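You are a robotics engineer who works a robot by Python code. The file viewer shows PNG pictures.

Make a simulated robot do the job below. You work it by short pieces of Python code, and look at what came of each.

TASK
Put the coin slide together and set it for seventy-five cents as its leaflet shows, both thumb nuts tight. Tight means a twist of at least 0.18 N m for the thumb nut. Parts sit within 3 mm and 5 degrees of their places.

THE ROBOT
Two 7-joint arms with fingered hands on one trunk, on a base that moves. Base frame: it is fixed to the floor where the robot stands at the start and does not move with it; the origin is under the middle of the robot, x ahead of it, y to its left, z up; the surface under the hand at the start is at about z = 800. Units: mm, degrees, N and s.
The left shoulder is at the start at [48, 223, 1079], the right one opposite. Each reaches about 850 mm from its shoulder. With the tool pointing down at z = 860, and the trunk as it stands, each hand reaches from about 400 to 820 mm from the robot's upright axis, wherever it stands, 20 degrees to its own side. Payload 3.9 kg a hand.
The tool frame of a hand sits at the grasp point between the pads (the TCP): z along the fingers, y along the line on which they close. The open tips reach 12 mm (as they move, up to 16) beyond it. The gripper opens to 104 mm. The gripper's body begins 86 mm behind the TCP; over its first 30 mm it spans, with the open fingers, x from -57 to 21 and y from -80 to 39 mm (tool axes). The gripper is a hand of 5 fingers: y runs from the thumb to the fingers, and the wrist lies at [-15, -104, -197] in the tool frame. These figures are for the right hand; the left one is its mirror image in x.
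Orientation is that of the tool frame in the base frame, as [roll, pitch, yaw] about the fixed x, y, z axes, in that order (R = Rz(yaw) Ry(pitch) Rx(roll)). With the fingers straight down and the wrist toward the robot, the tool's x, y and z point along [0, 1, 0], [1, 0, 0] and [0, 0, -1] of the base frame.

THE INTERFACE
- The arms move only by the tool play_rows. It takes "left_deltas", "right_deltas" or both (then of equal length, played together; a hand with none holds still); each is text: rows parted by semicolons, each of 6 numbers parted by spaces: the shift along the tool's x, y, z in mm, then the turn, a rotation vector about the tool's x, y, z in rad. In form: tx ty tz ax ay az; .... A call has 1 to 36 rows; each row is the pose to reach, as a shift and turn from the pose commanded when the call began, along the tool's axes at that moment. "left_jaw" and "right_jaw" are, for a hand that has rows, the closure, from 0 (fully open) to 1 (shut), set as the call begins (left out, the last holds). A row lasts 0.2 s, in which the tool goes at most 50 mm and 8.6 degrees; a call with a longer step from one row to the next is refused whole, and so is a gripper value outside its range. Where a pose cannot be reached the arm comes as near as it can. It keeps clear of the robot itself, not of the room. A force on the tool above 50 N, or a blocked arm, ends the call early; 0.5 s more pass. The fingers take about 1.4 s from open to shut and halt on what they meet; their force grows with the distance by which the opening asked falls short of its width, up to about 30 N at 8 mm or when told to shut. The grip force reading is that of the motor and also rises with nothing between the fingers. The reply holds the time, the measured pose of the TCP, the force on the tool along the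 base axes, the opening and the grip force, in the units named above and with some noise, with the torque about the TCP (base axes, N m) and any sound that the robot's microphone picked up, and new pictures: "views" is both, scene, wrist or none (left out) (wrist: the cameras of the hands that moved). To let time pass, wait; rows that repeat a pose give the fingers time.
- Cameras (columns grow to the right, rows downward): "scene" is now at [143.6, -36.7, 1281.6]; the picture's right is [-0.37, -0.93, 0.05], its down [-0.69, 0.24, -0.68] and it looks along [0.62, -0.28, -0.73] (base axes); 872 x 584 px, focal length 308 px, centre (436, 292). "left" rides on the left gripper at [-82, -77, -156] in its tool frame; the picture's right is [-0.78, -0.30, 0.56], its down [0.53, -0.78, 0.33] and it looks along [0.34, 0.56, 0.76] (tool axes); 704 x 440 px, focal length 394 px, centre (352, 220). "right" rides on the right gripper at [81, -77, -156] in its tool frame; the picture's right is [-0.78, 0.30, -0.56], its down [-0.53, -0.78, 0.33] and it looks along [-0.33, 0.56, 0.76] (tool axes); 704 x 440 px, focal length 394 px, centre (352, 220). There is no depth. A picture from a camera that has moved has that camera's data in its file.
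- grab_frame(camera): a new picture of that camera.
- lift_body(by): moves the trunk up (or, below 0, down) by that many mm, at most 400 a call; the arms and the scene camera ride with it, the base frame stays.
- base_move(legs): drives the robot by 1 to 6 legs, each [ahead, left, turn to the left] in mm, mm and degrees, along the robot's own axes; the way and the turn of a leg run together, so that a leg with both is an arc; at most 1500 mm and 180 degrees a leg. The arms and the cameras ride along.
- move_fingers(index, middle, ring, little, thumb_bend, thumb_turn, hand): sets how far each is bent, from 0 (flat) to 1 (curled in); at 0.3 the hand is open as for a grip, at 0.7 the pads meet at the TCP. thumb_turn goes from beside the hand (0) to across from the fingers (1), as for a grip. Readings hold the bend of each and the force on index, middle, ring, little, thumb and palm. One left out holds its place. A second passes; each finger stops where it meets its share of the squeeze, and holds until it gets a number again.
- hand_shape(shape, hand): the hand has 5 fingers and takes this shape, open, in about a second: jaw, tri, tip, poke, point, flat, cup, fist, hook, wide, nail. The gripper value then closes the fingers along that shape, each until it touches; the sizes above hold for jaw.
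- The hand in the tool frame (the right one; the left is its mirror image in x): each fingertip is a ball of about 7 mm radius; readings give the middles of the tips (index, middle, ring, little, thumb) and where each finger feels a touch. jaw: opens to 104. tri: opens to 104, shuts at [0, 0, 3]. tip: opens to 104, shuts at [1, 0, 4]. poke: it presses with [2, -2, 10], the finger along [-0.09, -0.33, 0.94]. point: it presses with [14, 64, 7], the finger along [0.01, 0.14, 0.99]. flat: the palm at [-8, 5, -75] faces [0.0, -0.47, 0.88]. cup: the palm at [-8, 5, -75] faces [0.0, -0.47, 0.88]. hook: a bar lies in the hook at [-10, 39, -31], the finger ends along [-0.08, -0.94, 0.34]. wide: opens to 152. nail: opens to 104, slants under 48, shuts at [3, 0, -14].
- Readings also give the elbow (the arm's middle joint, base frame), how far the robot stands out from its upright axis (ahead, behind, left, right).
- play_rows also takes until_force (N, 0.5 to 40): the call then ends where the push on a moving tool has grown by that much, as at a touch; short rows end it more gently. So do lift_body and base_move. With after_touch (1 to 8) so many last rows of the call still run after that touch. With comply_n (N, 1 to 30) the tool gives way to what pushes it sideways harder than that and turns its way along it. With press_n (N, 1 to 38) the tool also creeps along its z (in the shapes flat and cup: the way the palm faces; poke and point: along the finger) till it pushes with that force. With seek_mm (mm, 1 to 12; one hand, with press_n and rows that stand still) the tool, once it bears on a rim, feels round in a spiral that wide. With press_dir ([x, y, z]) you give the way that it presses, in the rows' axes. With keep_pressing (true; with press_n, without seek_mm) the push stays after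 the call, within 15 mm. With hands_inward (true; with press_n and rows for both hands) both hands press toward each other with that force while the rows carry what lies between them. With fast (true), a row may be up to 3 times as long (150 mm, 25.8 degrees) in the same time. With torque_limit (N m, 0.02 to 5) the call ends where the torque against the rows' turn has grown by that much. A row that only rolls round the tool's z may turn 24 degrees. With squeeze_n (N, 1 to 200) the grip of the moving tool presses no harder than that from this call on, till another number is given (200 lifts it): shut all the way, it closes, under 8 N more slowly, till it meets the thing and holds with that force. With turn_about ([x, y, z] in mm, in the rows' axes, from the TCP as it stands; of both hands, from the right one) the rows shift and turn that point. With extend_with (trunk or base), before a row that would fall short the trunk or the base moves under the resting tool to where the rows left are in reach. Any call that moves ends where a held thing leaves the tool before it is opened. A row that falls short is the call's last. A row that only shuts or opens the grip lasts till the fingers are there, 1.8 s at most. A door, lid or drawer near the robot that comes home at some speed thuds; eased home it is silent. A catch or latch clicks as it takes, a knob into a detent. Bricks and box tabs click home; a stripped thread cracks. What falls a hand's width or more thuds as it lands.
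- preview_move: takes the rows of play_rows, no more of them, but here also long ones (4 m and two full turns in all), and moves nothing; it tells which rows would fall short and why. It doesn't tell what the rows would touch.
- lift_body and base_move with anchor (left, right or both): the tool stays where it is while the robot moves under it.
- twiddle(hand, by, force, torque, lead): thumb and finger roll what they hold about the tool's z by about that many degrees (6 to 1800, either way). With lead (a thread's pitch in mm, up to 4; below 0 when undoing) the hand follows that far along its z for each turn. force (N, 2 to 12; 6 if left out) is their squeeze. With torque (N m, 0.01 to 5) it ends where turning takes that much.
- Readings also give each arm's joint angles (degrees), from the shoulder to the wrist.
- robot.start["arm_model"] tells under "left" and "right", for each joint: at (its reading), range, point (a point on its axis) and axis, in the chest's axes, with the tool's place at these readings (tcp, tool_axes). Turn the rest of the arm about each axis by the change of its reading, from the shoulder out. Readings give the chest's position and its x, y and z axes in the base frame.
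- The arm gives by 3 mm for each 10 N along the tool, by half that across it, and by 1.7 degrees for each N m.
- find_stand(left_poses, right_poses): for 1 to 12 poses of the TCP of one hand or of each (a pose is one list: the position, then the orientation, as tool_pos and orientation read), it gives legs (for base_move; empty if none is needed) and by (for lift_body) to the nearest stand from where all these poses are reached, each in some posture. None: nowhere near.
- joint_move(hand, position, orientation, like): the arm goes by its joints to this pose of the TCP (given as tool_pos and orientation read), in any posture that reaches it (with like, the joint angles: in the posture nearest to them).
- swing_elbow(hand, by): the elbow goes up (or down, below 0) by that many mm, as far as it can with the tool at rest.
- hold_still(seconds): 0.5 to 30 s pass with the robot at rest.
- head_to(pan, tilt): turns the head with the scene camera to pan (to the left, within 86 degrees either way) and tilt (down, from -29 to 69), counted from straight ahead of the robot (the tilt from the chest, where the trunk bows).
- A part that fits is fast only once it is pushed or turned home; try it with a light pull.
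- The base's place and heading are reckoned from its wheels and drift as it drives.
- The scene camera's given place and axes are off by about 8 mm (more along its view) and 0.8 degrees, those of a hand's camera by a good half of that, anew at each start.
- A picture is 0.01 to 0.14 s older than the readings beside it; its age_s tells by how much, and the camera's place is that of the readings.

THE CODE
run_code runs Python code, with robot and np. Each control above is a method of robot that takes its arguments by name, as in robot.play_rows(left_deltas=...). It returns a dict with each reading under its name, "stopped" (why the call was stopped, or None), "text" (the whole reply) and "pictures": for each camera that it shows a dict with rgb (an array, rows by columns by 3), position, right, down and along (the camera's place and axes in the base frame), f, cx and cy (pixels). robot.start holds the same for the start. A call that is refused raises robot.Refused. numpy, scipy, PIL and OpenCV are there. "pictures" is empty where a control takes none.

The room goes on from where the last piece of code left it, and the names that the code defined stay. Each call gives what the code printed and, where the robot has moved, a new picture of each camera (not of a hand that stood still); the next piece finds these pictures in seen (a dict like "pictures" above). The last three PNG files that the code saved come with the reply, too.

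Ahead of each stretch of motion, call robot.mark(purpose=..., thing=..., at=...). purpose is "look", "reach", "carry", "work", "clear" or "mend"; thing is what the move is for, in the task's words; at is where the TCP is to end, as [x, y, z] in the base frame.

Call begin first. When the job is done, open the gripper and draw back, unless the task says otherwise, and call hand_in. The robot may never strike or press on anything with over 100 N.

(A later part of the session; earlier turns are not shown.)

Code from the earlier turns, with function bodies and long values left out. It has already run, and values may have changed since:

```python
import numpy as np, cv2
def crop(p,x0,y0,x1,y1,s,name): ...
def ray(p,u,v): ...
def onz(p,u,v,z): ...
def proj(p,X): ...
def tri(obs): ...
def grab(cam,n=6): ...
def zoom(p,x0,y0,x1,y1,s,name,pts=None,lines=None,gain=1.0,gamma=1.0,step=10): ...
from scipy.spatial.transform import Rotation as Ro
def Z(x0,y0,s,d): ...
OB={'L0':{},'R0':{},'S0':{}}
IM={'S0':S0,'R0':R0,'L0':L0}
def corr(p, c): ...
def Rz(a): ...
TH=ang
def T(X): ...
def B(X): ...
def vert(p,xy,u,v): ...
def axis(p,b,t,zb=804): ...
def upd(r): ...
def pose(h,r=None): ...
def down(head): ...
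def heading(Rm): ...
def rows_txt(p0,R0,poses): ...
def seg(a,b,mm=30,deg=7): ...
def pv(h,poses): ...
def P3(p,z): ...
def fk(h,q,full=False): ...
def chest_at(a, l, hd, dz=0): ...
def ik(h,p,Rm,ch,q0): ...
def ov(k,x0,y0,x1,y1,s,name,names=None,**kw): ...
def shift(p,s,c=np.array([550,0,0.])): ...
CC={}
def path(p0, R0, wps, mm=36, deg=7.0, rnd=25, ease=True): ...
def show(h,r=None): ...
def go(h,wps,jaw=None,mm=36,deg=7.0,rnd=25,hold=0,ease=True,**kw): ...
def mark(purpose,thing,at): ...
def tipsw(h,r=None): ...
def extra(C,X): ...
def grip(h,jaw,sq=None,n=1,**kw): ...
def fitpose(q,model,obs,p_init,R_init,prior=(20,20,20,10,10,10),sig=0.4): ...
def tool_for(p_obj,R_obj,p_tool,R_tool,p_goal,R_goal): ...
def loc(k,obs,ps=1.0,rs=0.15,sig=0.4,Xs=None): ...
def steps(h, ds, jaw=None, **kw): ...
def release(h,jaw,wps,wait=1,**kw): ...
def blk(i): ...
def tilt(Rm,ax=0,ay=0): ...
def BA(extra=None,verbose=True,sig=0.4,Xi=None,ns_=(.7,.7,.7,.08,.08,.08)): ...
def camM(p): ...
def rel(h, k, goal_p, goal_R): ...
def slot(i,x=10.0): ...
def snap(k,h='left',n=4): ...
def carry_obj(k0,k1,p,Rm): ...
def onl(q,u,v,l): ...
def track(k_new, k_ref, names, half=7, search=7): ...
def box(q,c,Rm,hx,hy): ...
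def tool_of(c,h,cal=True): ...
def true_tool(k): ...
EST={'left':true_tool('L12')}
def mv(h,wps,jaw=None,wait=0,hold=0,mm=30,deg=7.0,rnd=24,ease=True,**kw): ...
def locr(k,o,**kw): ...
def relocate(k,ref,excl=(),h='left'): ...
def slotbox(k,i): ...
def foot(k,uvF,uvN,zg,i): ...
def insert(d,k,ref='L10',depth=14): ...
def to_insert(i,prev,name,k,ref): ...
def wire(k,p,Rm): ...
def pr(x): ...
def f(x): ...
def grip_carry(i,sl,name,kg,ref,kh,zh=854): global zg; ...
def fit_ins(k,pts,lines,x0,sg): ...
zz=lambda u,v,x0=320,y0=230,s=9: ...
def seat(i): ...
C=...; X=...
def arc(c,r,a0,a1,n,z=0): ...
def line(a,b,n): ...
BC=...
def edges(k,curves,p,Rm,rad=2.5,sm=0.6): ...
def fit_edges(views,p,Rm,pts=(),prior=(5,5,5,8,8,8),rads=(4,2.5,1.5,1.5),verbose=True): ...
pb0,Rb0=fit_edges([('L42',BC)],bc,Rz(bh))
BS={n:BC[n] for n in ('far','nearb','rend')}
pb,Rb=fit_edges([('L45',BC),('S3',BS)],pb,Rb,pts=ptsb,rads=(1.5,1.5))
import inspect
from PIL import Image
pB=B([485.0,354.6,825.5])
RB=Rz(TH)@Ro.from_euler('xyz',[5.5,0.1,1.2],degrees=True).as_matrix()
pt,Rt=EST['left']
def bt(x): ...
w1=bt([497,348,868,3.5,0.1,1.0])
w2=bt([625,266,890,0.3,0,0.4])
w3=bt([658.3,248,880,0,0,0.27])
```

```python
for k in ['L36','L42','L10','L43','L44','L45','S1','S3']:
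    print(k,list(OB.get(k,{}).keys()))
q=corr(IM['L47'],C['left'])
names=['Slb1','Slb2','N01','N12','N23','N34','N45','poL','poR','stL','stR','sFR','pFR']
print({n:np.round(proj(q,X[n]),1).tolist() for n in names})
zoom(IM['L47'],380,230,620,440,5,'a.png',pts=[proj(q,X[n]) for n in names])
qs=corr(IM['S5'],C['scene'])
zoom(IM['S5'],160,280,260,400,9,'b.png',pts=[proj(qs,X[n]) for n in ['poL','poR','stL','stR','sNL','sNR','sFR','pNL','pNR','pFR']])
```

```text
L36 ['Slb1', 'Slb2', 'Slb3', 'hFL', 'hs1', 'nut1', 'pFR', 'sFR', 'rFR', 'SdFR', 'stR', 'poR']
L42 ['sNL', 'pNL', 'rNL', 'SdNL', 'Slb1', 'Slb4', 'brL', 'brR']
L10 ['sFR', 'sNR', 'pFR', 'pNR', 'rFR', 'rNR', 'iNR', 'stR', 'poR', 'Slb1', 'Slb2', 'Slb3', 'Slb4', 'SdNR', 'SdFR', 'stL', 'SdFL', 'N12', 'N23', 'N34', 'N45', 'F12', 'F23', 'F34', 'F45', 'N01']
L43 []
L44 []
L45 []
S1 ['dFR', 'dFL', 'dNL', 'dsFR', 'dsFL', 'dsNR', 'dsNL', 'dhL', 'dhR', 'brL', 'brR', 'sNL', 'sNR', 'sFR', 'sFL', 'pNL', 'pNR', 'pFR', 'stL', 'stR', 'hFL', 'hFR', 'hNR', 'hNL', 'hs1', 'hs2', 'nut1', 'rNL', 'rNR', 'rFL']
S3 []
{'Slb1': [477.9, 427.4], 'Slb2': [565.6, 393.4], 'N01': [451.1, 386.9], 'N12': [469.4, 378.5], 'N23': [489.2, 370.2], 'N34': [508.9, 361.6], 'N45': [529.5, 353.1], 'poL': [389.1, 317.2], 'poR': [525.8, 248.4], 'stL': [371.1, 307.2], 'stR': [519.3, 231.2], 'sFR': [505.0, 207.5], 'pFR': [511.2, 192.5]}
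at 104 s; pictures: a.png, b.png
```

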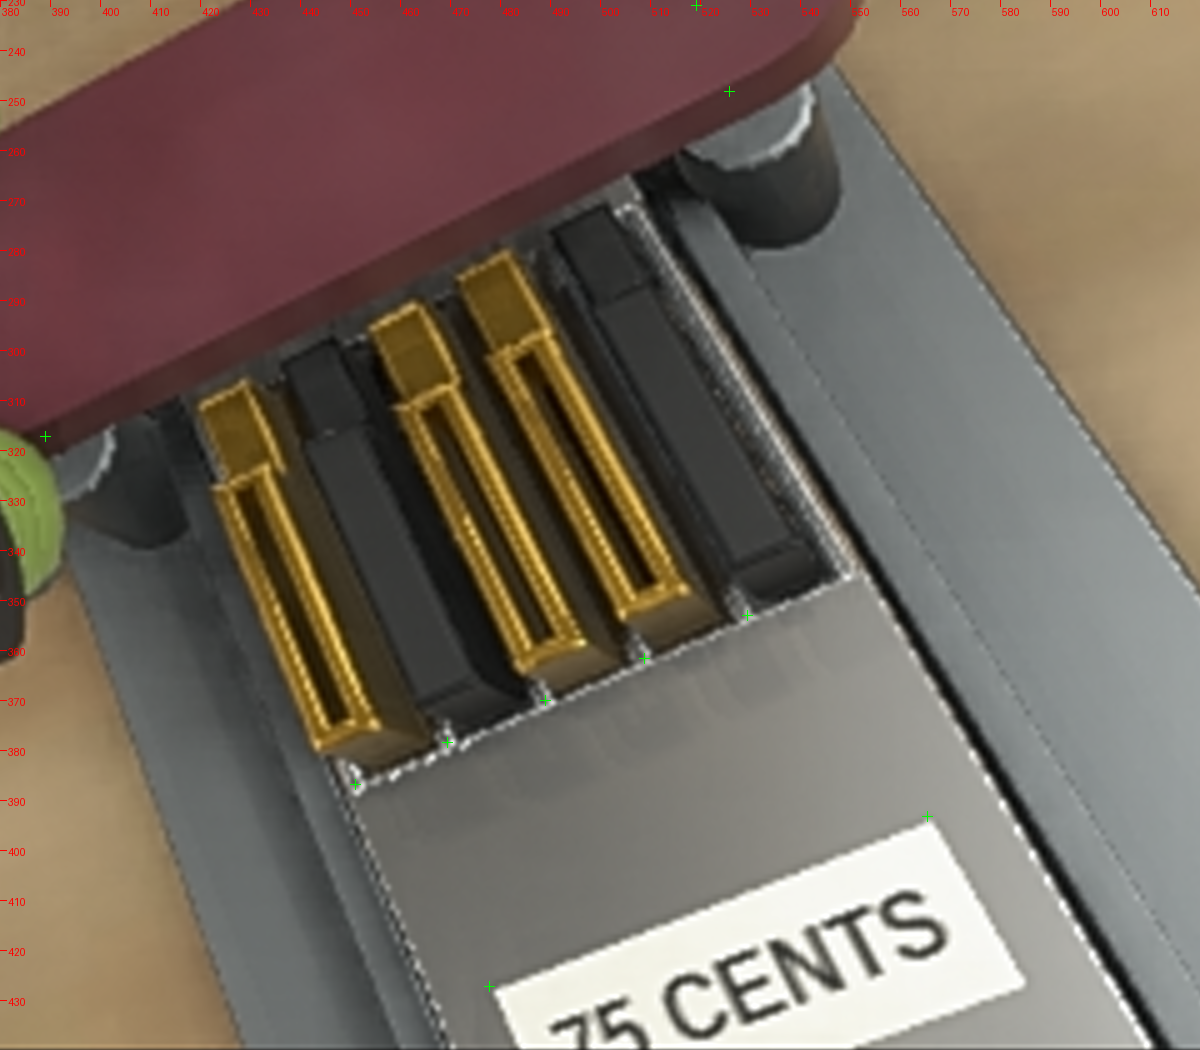

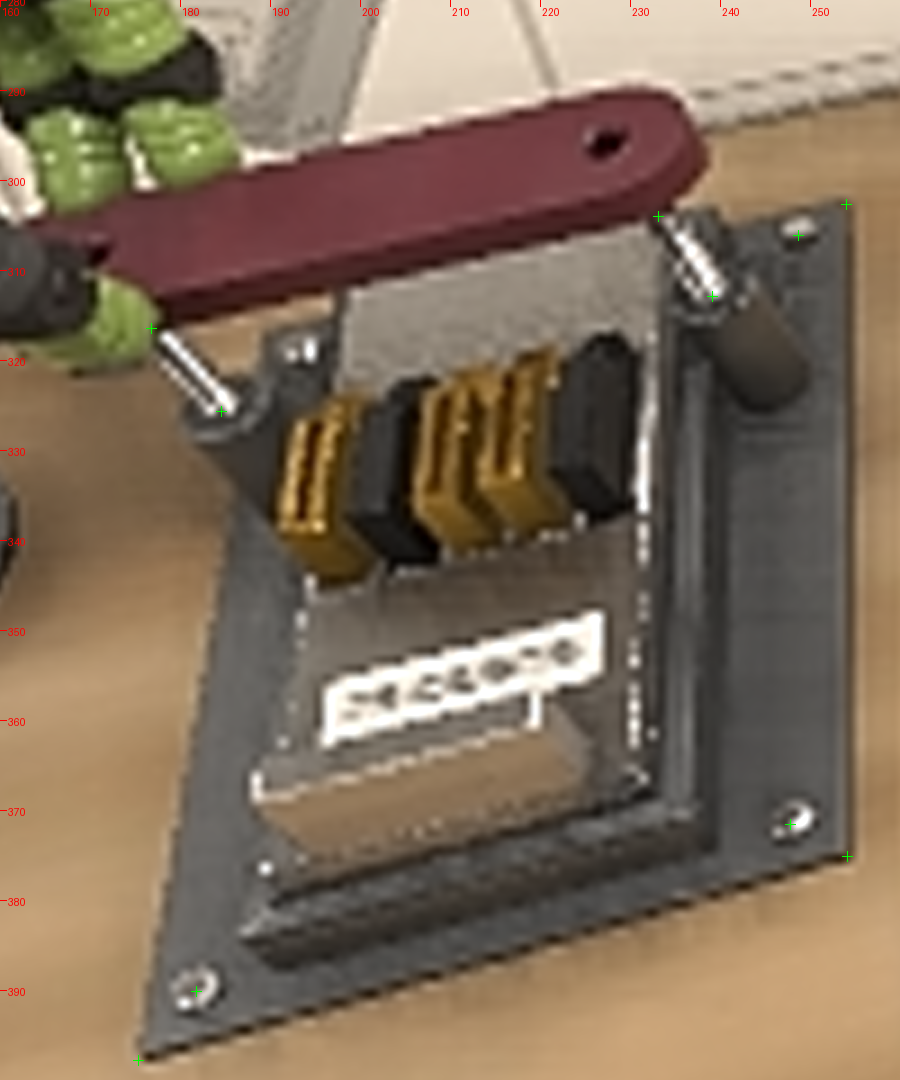

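```python
o={'Slb1':(478.8,427.5),'Slb2':(566.6,394.0),'Slb3':(585.2,426.6),'N01':(451.3,387.5),'N12':(469.6,378.3),'N23':(489,370),'N34':(508.8,361.4),'N45':(529,353)}
loc('L47',o);OB['L47']=o
os_=track('S5','S1',['sNL','sNR','sFR','sFL','pNL','pNR','pFR','hFL','hFR','hNR','hNL','hs1','hs2','nut1','rNL','rNR'])
print({k:np.round(v,1).tolist() for k,v in os_.items()})
locr('S5',os_,ps=1.5,rs=0.2)
print('tool',T(true_tool('L47')[0]).round(1), T(EST['left'][0]).round(1))
zoom(IM['L47'],330,280,380,320,14,'a.png',step=5,gamma=0.7) if 'step' in inspect.signature(zoom).parameters else None
zoom(IM['L47'],490,195,540,235,14,'b.png',step=5,gamma=0.7)
zoom(IM['S5'],160,285,245,330,12,'c.png',step=5,gamma=0.7,pts=[proj(CC['S5'],X[n]) for n in ['poL','poR','stL','stR']])
```

```text
loc L47 [0.11, 0.1, 0.46, 0.01, 0.01, 0.06] rms 0.39 {}
{'sNL': [181.9, 389.7], 'sNR': [247.7, 371.1], 'sFR': [248.5, 305.5], 'pNL': [175.5, 397.1], 'pNR': [254.3, 374.7], 'pFR': [254.5, 302.4], 'hFR': [359.0, 339.6], 'hNR': [367.8, 373.1], 'hNL': [270.4, 404.3], 'hs2': [348.4, 375.5], 'nut1': [310.0, 322.2], 'rNL': [186.6, 384.0]}
loc S5 [-0.3, 0.01, 0.17, -0.01, -0.02, -0.12] rms 0.2 {}
tool [658.2 284.1 882.6] [659.9 284.5 881.4]
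at 104 s; pictures: a.png, b.png, c.png
```

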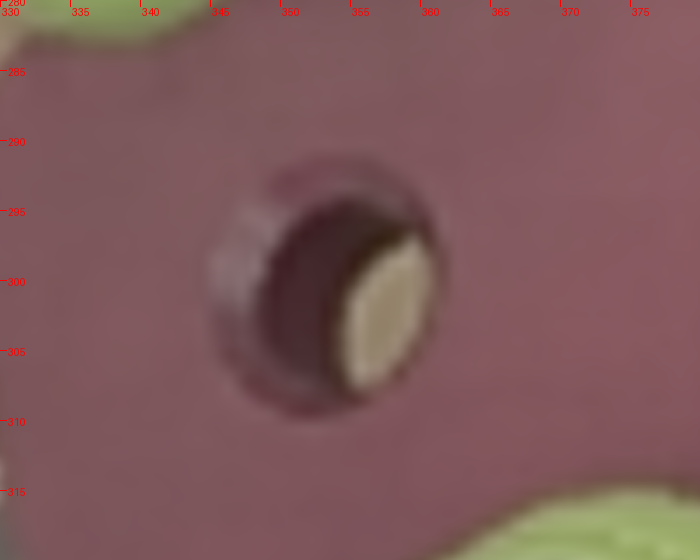

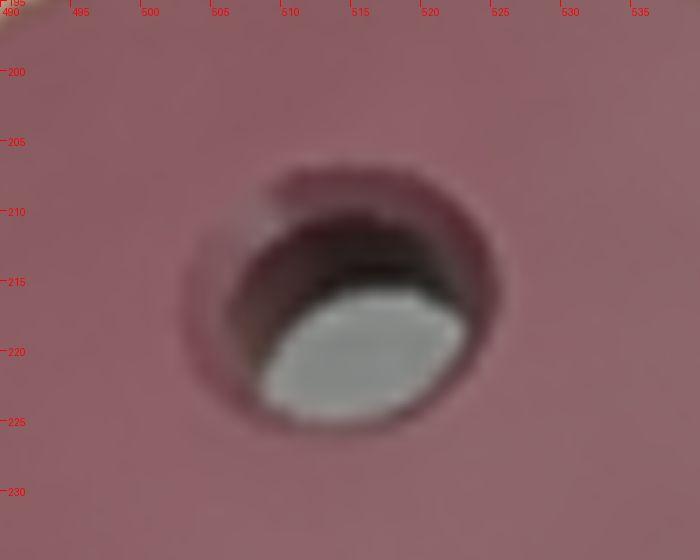

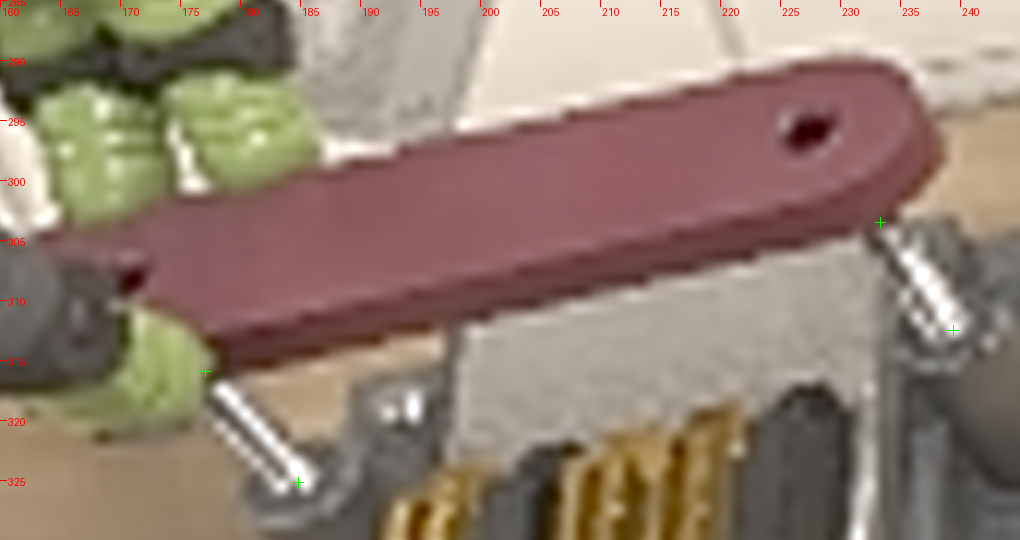

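```python
hL,e=tri([(CC['L47'],353.4,300.4),(CC['S5'],170.2,307.7)]);print(T(hL).round(1),e)
hR,e=tri([(CC['L47'],514.3,216.3),(CC['S5'],227.1,295.5)]);print(T(hR).round(1),e,np.linalg.norm(hL-hR))
for z in (879,880,881,882):
    a=onz(CC['L47'],353.4,300.4,z);b=onz(CC['L47'],514.3,216.3,z);print(z,T(a).round(1),T(b).round(1),np.linalg.norm(a-b).round(1))
p_,R_=pr(np.array([657.3,248,881,0,0,0.3]))
p1,R1=fit_edges([('L47',BC),('S5',BS)],p_,R_,pts=[('L47',(0,42,0),(353.4,300.4),0.3),('L47',(0,-42,0),(514.3,216.3),0.3),('S5',(0,-42,0),(227.1,295.5),0.3)])
print(T(p1+R1@[0,42,0]).round(1),T(p1+R1@[0,-42,0]).round(1))
print(T(X['stL']),T(X['stR']),T(X['poL']),T(X['poR']))
```

```text
[655.6 288.1 883.6] [array([ 0.7, -0.6]), array([-0.4,  0.1])]
[655.3 205.9 884.1] [array([ 0.1, -0.4]), array([-0.1,  0.1])] 82.2036321019988
879 [657.6 290.5 879. ] [657.6 205.6 879. ] 84.9
880 [657.1 290.1 880. ] [657.1 205.7 880. ] 84.4
881 [656.7 289.7 881. ] [656.6 205.8 881. ] 83.9
882 [656.2 289.2 882. ] [656.2 205.9 882. ] 83.4
L47 {'far': (-0.07, 0.05, 25), 'near': (0.01, 0.1, 25), 'nearb': (0.2, 0.11, 25), 'holeL': (0.08, 0.32, 23), 'holeR': (0.05, 0.48, 23), 'rend': (0.14, 0.16, 12), 'lend': (0.06, 0.32, 6)}
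S5 {'far': (-0.0, 0.1, 25), 'nearb': (0.1, 0.09, 25), 'rend': (0.05, 0.06, 12)}
pose [656.  248.1 882.3] [-1.87, -0.16, -0.99] sd [0.06, 0.05, 0.13, 0.18, 0.26, 0.11]
[656.7 290.1 881. ] [655.3 206.1 883.7]
[658.1 289.9 860.2] [658.4 205.8 860.2] [658.1 290.6 835. ] [658.8 205.8 835. ]
at 104 s; pictures: none, as the robot has not moved
```

```python
pt,Rt=true_tool('L47')
EST['left']=(pt,pose('left')[1])
print(T(pt))
mark('carry','bridge',pt+B([2,0,-37]))
r=steps('left',[(1.2,0.1,-3.5,0.2),(2.0,0.2,-7.5,0.4),(2.0,0.2,-10,0.4)])
snap('L48','left',6); snap('S6','scene',6)
q=corr(IM['L48'],C['left'])
o=track('L48','L47',list(OB['L47']));print(o)
locr('L48',o)
os_=track('S6','S1',['sNL','sNR','sFR','sFL','pNL','pNR','pFR','hFL','hFR','hNR','hNL','hs1','hs2','nut1','rNL','rNR'])
locr('S6',os_,ps=1.5,rs=0.2)
print('tool',T(true_tool('L48')[0]).round(1))
zoom(IM['L48'],330,280,400,330,14,'a.png',step=5,gamma=0.7,pts=[proj(CC['L48'],X[n]) for n in ['poL','poR','stL','stR']])
zoom(IM['L48'],490,195,560,265,12,'b.png',step=5,gamma=0.7,pts=[proj(CC['L48'],X[n]) for n in ['poL','poR','stL','stR']])
zoom(IM['S6'],160,285,245,330,12,'c.png',step=5,gamma=0.7,pts=[proj(CC['S6'],X[n]) for n in ['poL','poR','stL','stR']])
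```

```text
[658.2 284.1 882.6]
t 104.7 stopped None | T [661.7 284.8 873.2] head 0.54 rp [179.4, 5.5] F [1.4 0.2 0.1] Tq [0.03, -0.03, 0.0] w 21.4 gf 10.4
   ff [5.4, 4.7, 0.0, 0.0, 9.9, 0.0] bend [0.61, 0.62, 1.0, 1.0, 0.61, 1.0] tips [[-7.7, 18.2, 3.8], [9.0, 17.7, 3.6], [24.8, -4.7, -65.1], [36.7, -5.3, -71.4], [1.5, -20.7, 3.2]] q [81.0, 50.8, -70.2, 99.2, 56.3, -69.3, 51.1]
    ['left_touch: [[-7.2, 13.5, 5.7], [8.6, 13.6, 4.2], -, -, [1.2, -16.0, 4.2]]', "left joints allow a turn about the tool's z of: [130.0, -140.0]"]
{'Slb2': (np.float64(569.4145854156553), np.float64(395.88228146533197)), 'N01': (np.float64(448.1803726252182), np.float64(388.69060036227745)), 'N12': (np.float64(467.37720253721784), np.float64(379.0418702894839)), 'N23': (np.float64(487.7543493856259), np.float64(370.58240030254217)), 'N34': (np.float64(508.32884615441526), np.float64(361.5457316570007)), 'N45': (np.float64(529.6042992982188), np.float64(352.7080678948921))}
loc L48 [1.07, 0.83, 0.05, -0.08, 0.06, -0.01] rms 0.43 {}
loc S6 [-0.32, -0.07, 0.15, -0.02, -0.02, -0.12] rms 0.22 {}
tool [659.8 284.9 871.8]
at 105 s; pictures: scene, left, a.png, b.png, c.png
```

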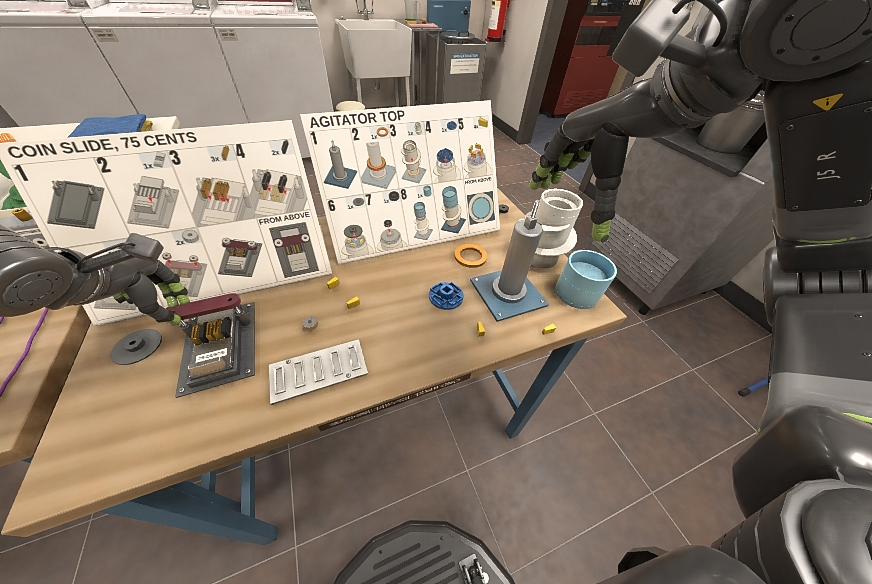

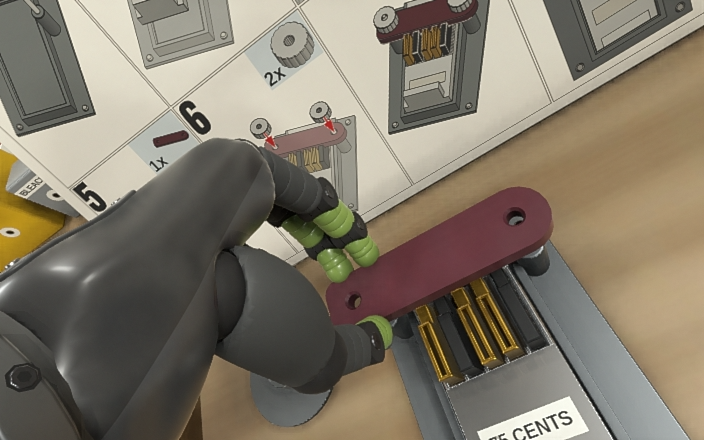

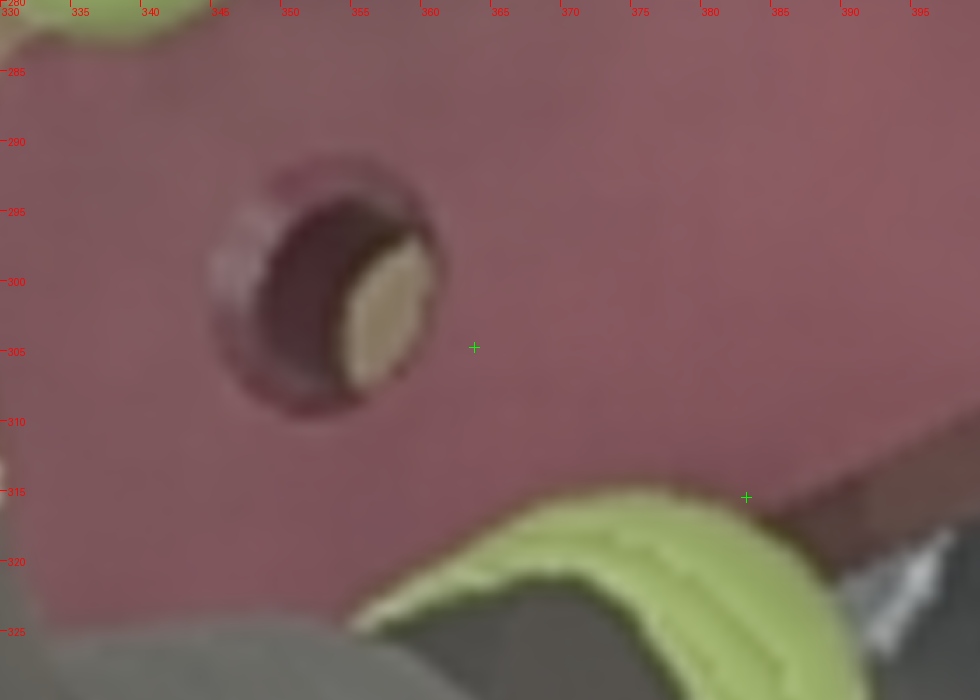

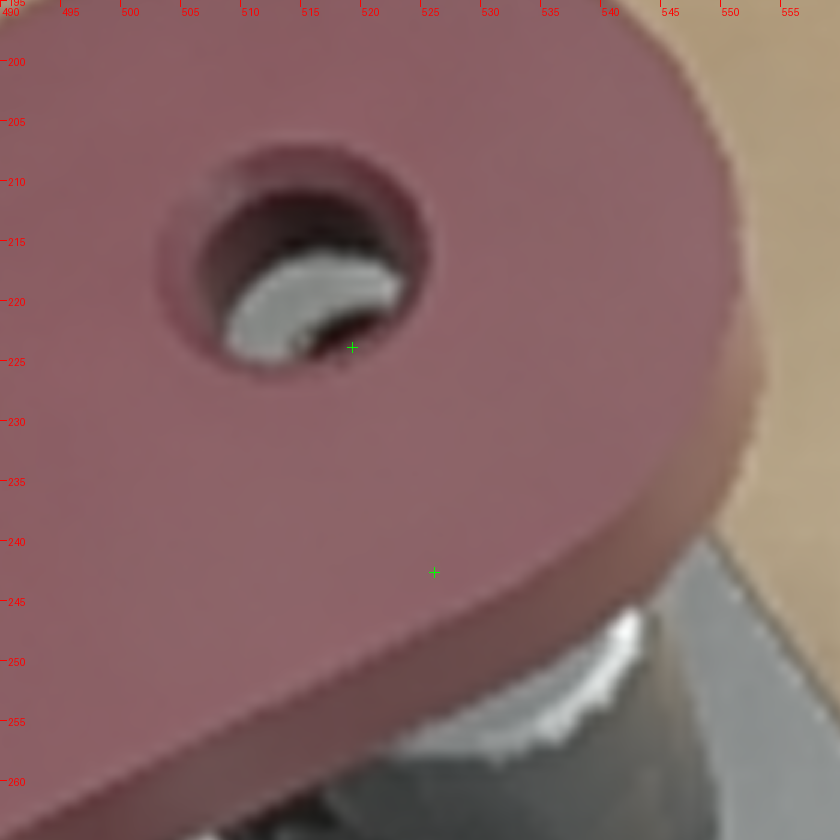

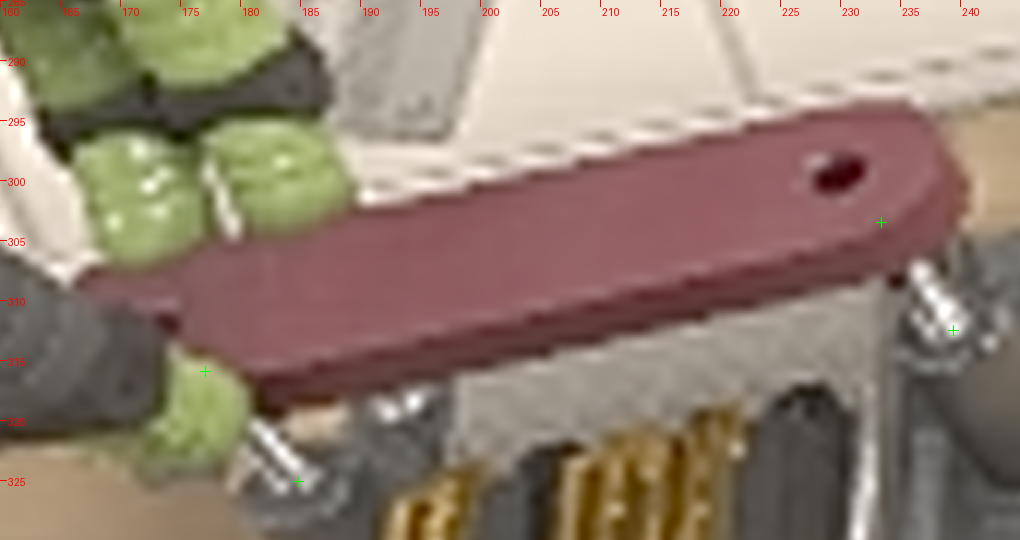

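```python
for z in (869,870,871,872,873):
    a=onz(CC['L48'],353.4,300.4,z);b=onz(CC['L48'],514.4,216.6,z);print(z,T(a).round(1),T(b).round(1),np.linalg.norm(a-b).round(1))
hR,e=tri([(CC['L48'],514.4,216.6),(CC['S6'],229.6,299.1)]);print(T(hR).round(1),e)
for z in (857,858,859,860): print(z,T(onz(CC['L48'],520.3,226,z)).round(1))
p_,R_=pr(np.array([658.3,248,871,0,0,0.]))
p1,R1=fit_edges([('L48',BC),('S6',BS)],p_,R_,pts=[('L48',(0,42,0),(353.4,300.4),0.3),('L48',(0,-42,0),(514.4,216.6),0.3),('S6',(0,-42,0),(229.6,299.1),0.3)])
print(T(p1+R1@[0,42,0]).round(1),T(p1+R1@[0,-42,0]).round(1))
th=np.linspace(0,2*np.pi,40)
def circ(c,r,Rm=np.eye(3)): return np.asarray(c)+np.c_[r*np.cos(th),r*np.sin(th),0*th]@Rm.T
q=CC['L48']
zoom(IM['L48'],490,195,560,285,11,'b.png',step=5,gamma=0.7,lines=[proj(q,circ(X['poR'],7.5)),proj(q,circ(X['stR'],2.5)),proj(q,circ(X['poR']-[0,0,28],7.5))])
zoom(IM['L48'],360,290,430,350,12,'a.png',step=5,gamma=0.7,lines=[proj(q,circ(X['poL'],7.5)),proj(q,circ(X['poL']-[0,0,28],7.5))])
```

```text
869 [658.9 291.  869. ] [658.6 206.5 869. ] 84.4
870 [658.4 290.6 870. ] [658.1 206.6 870. ] 83.9
871 [657.9 290.2 871. ] [657.7 206.7 871. ] 83.4
872 [657.5 289.7 872. ] [657.2 206.8 872. ] 82.9
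873 [657.  289.3 873. ] [656.7 206.9 873. ] 82.4
[656.8 206.7 873.4] [array([ 0.2, -0.8]), array([-0.1,  0.2])]
857 [658.7 205.6 857. ]
858 [658.2 205.7 858. ]
859 [657.8 205.8 859. ]
860 [657.4 205.9 860. ]
L48 {'far': (-0.08, 0.05, 25), 'near': (0.01, 0.1, 25), 'nearb': (0.22, 0.22, 25), 'holeL': (0.14, 0.34, 23), 'holeR': (0.05, 0.46, 24), 'rend': (0.09, 0.15, 12), 'lend': (0.06, 0.49, 6)}
S6 {'far': (0.0, 0.13, 25), 'nearb': (0.0, 0.09, 25), 'rend': (-0.1, 0.13, 12)}
pose [657.5 248.9 871.6] [-2.03, 0.03, -1.23] sd [0.06, 0.06, 0.14, 0.18, 0.27, 0.11]
[658.4 290.9 870.1] [656.6 207.  873.1]
at 105 s; pictures: b.png, a.png
```

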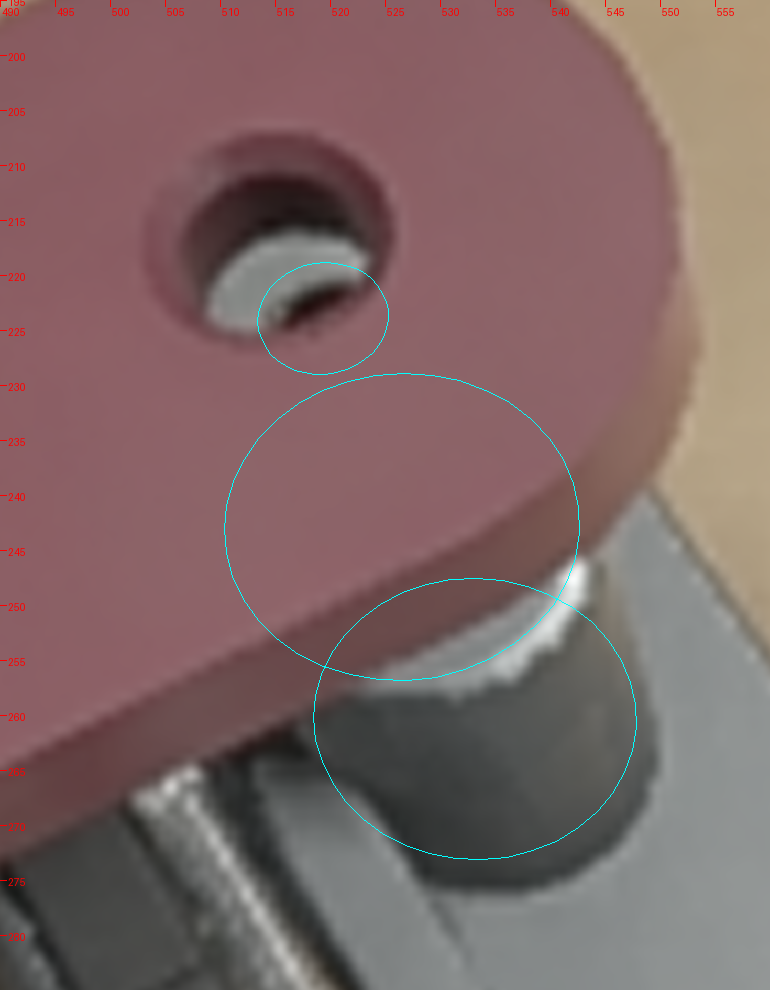

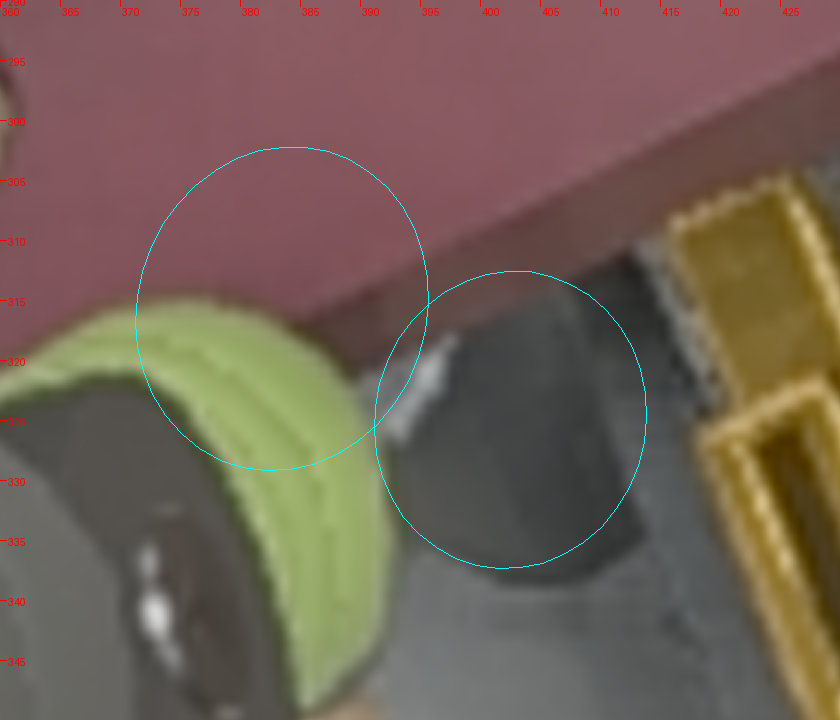

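```python
r=steps('left',[(0.1,-0.6,-1.2,0.3),(0.1,-0.7,-3,0.4),(0.1,-0.7,-5,0.4),(0.1,-0.7,-7,0.4),(0.1,-0.7,-9,0.4)],until_force=4)
def look_bridge(k,ks):
    snap(k,'left',6); snap(ks,'scene',6)
    o=track(k,'L47',list(OB['L47']));locr(k,o)
    os_=track(ks,'S1',['sNL','sNR','sFR','sFL','pNL','pNR','pFR','hFL','hFR','hNR','hNL','hs1','hs2','nut1','rNL','rNR'])
    locr(ks,os_,ps=1.5,rs=0.2)
    print('tool',T(true_tool(k)[0]).round(1))
    zoom(IM[k],310,170,590,400,4.5,'a.png',step=10,gamma=0.7,pts=[proj(CC[k],X[n]) for n in ['poL','poR','stL','stR']])
    zoom(IM[ks],160,285,260,350,11,'c.png',step=5,gamma=0.7,pts=[proj(CC[ks],X[n]) for n in ['poL','poR','stL','stR']])
look_bridge('L49','S7')
```

```text
t 106.1 stopped stopped in row 4 (left hand): the force on the tool changed by as much as was asked; the commanded pose now lies on the row's line, as far along as the tool got | T [659.6 282.9 869.4] head 1.03 rp [179.5, 5.4] F [-3.7  1.4 -0.1] Tq [0.04, -0.0, -0.04] w 18.5 gf 11.5
   ff [0.1, 6.4, 0.0, 0.1, 8.5, 0.0] bend [0.71, 0.62, 1.0, 1.0, 0.62, 1.0] tips [[-5.6, 7.9, 1.7], [9.3, 16.9, 3.8], [24.8, -4.7, -65.1], [36.7, -5.3, -71.4], [-0.2, -17.8, 3.7]] q [80.7, 50.6, -70.3, 99.3, 55.7, -69.5, 51.8]
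    ['left_touch: [-, [8.2, 14.9, 10.8], -, -, [0.3, -12.8, 3.9]]', "left joints allow a turn about the tool's z of: [130.0, -140.0]", "stopped in row 4 (left hand): the force on the tool changed by as much as was asked; the commanded pose now lies on the row's line, as far along as the tool got"]
loc L49 [0.76, 0.36, 0.28, -0.02, 0.05, 0.02] rms 0.43 {}
loc S7 [-0.24, 0.27, 0.25, 0.02, -0.01, -0.08] rms 0.22 {}
tool [658.2 283.7 868.3]
at 106 s; pictures: scene, left, a.png, c.png
```

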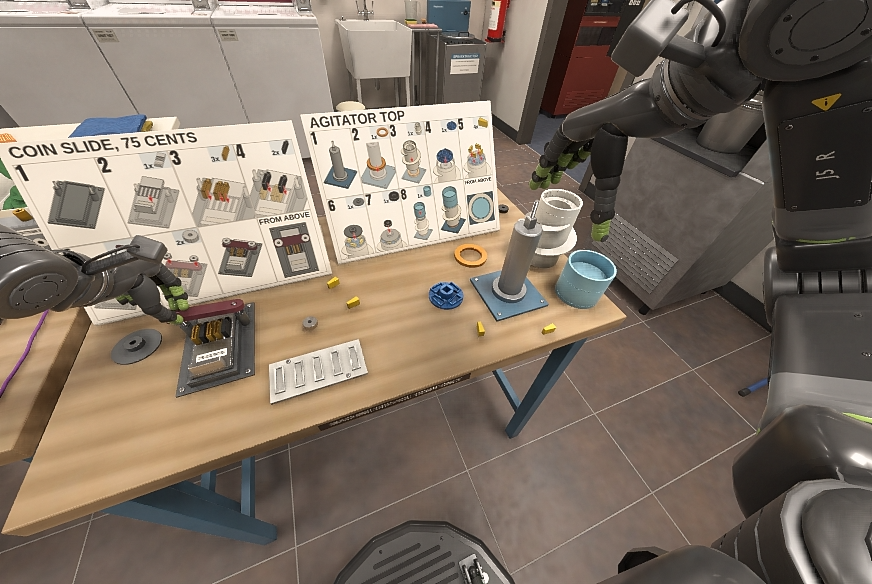

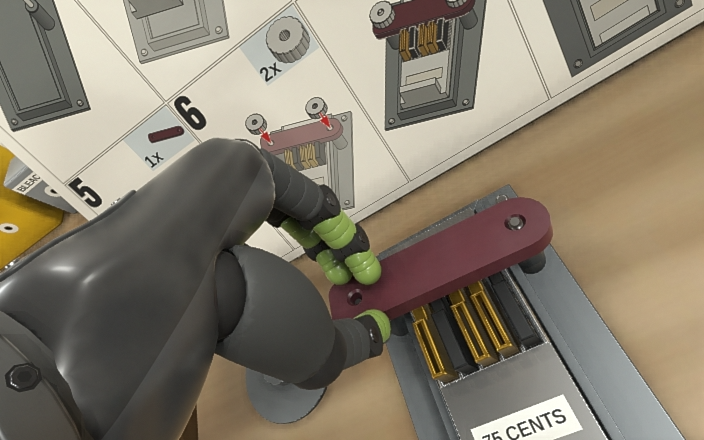

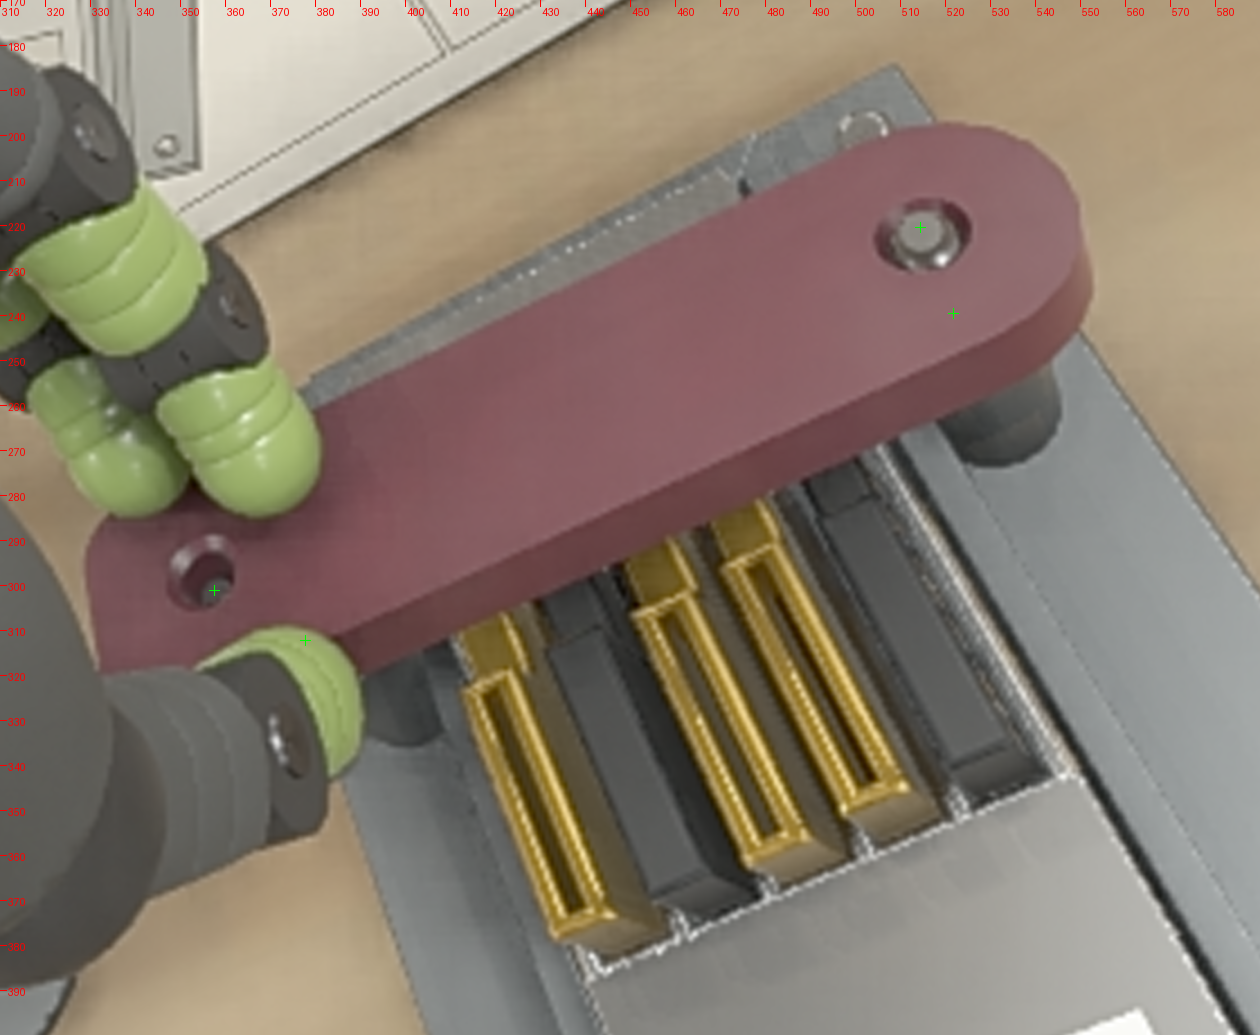

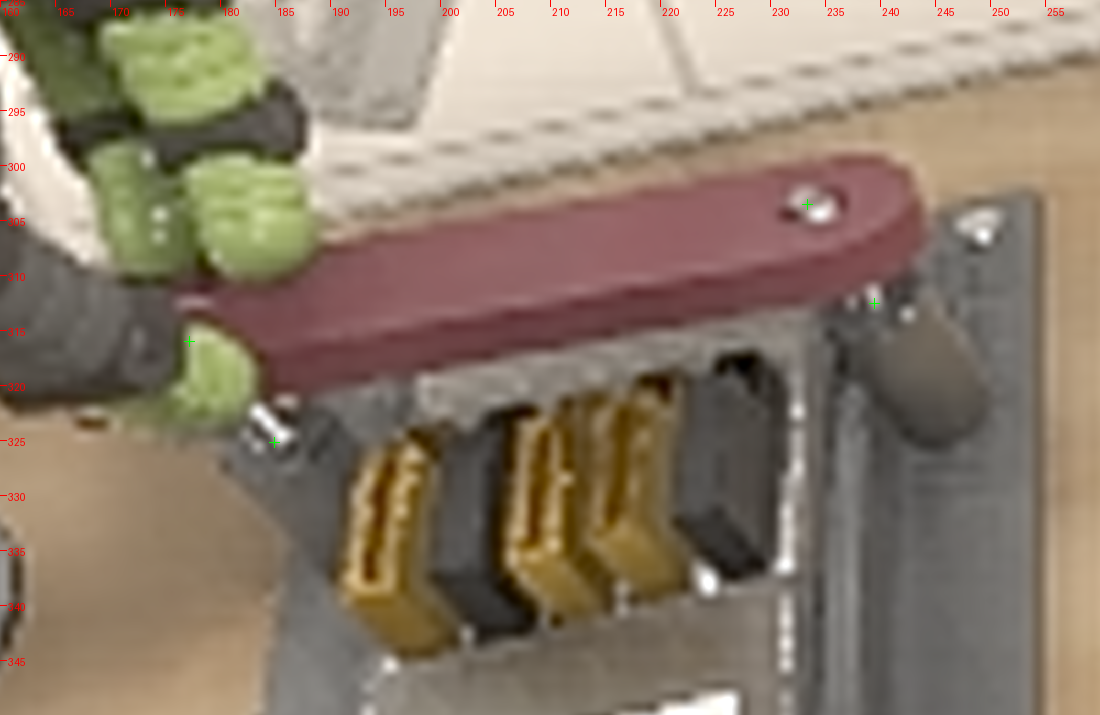

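```python
for z in (858,860,862,864,866):
    a=onz(CC['L49'],354.7,296.8,z);b=onz(CC['L49'],515,222,z);print(z,T(a).round(1),T(b).round(1),np.linalg.norm(a-b).round(1))
BC2={k:v for k,v in BC.items()}
for pit in (8,14,20):
    p_,R_=pr(np.array([660,248,862.5,2,pit,0.]))
    p1,R1=fit_edges([('L49',BC2),('S7',BS)],p_,R_,pts=[('L49',(0,42,0),(354.7,296.8),0.3),('L49',(0,-42,0),(515,222),0.3),('S7',(0,-42,0),(233.9,303.5),0.3)],rads=(5,4,2.5,1.5,1.5))
    print(T(p1+R1@[0,42,0]).round(1),T(p1+R1@[0,-42,0]).round(1))
print(T(tipsw('left')).round(1))
zoom(IM['L49'],320,260,400,350,10,'a.png',step=5,gamma=0.6)
```

```text
858 [662.1 291.6 858. ] [658.6 205.8 858. ] 85.9
860 [661.1 290.8 860. ] [657.7 205.9 860. ] 85.0
862 [660.2 290.  862. ] [656.8 206.1 862. ] 84.0
864 [659.3 289.2 864. ] [655.9 206.2 864. ] 83.0
866 [658.3 288.3 866. ] [655.  206.4 866. ] 82.0
L49 {'far': (0.05, 0.3, 25), 'near': (-0.35, 0.5, 25), 'holeL': (0.15, 0.43, 17), 'holeR': (-0.21, 0.7, 11), 'rend': (-0.36, 0.54, 5), 'lend': (0.17, 0.71, 6)}
S7 {'far': (-0.15, 0.08, 25), 'nearb': (0.28, 0.45, 25), 'rend': (-0.19, 0.52, 10)}
pose [659.5 248.3 863.4] [-1.47, -8.48, -1.12] sd [0.14, 0.11, 0.28, 0.33, 0.69, 0.15]
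[660.5 290.2 862.4] [658.6 206.3 864.5]
L49 {'far': (0.01, 0.08, 25), 'near': (-0.11, 0.13, 25), 'nearb': (0.31, 0.17, 25), 'holeL': (0.1, 0.36, 23), 'holeR': (-0.0, 0.29, 24), 'rend': (0.41, 0.21, 12), 'lend': (0.03, 0.26, 6)}
S7 {'far': (-0.2, 0.14, 25), 'nearb': (-0.11, 0.12, 25), 'rend': (-0.19, 0.12, 12)}
pose [658.3 247.9 861.7] [1.82, 12.88, -0.95] sd [0.07, 0.07, 0.16, 0.22, 0.24, 0.13]
[659.3 289.9 863. ] [657.4 206.  860.4]
L49 {'far': (0.01, 0.08, 25), 'near': (-0.11, 0.13, 25), 'nearb': (0.31, 0.17, 25), 'holeL': (0.1, 0.36, 23), 'holeR': (-0.0, 0.29, 24), 'rend': (0.41, 0.21, 12), 'lend': (0.03, 0.26, 6)}
S7 {'far': (-0.2, 0.15, 25), 'nearb': (-0.11, 0.12, 25), 'rend': (-0.19, 0.12, 12)}
pose [658.3 247.9 861.7] [1.81, 12.89, -0.96] sd [0.07, 0.07, 0.16, 0.23, 0.24, 0.12]
[659.4 289.9 863. ] [657.3 206.  860.4]
[[667.7 277.3 868.3]
 [676.4 292.1 864.9]
 [653.8 313.6 931.8]
 [653.  326.1 937. ]
 [641.9 282.  865.6]]
at 106 s; pictures: a.png
```

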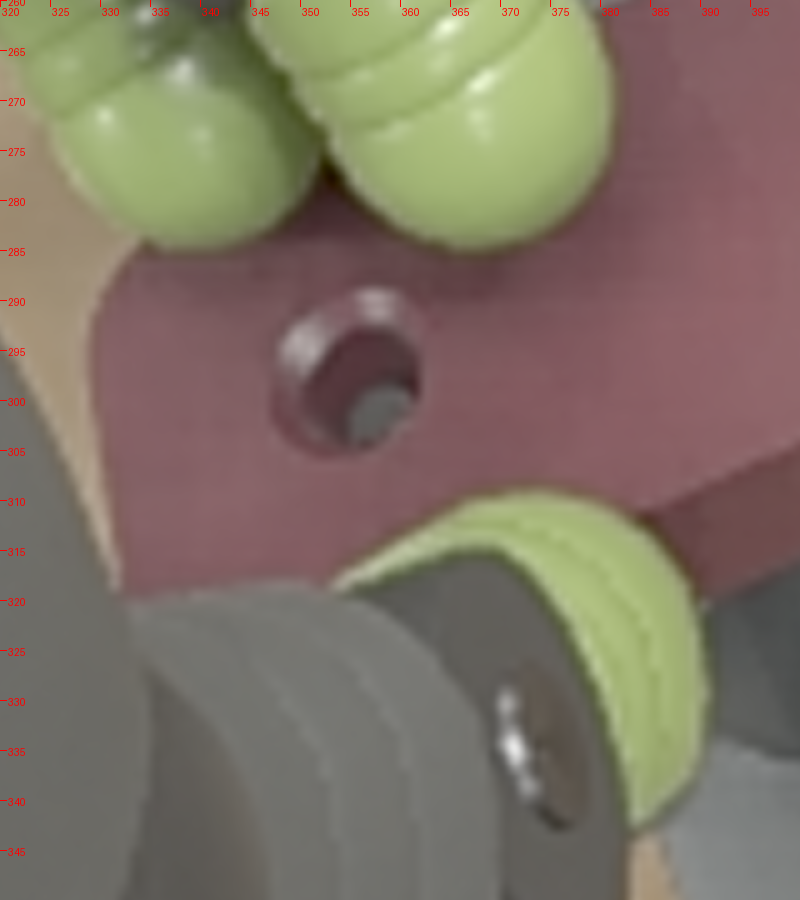

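```python
p,_=pose('left')
mark('carry','bridge',p)
r=grip('left',0.52,n=3)
look_bridge('L50','S8')
```

```text
t 108.0 stopped None | T [659.9 283.7 870.4] head 1.14 rp [179.4, 5.5] F [-0.8 -0.5 -0.1] Tq [0.0, 0.02, 0.0] w 49.9 gf 0.0
   ff [0.0, 0.0, 0.1, 0.0, 0.0, 0.0] bend [0.51, 0.51, 0.95, 0.96, 0.51, 1.0] tips [[-8.0, 32.8, 3.3], [8.3, 32.1, 4.0], [25.6, -7.0, -56.0], [36.1, -7.6, -61.9], [-0.5, -33.8, 3.3]] q [80.7, 50.5, -70.2, 99.2, 55.6, -69.4, 51.9]
    ['left_mean force: [-1.06, 0.53, 0.11]', 'right_mean force: [0.23, 0.07, -0.19]', "left joints allow a turn about the tool's z of: [130.0, -140.0]"]
loc L50 [0.4, 0.06, 0.39, -0.01, 0.01, -0.0] rms 0.46 {}
loc S8 [-0.31, -0.04, 0.07, -0.03, -0.01, -0.1] rms 0.26 {}
tool [659.8 283.6 868.5]
at 108 s; pictures: scene, left, a.png, c.png
```

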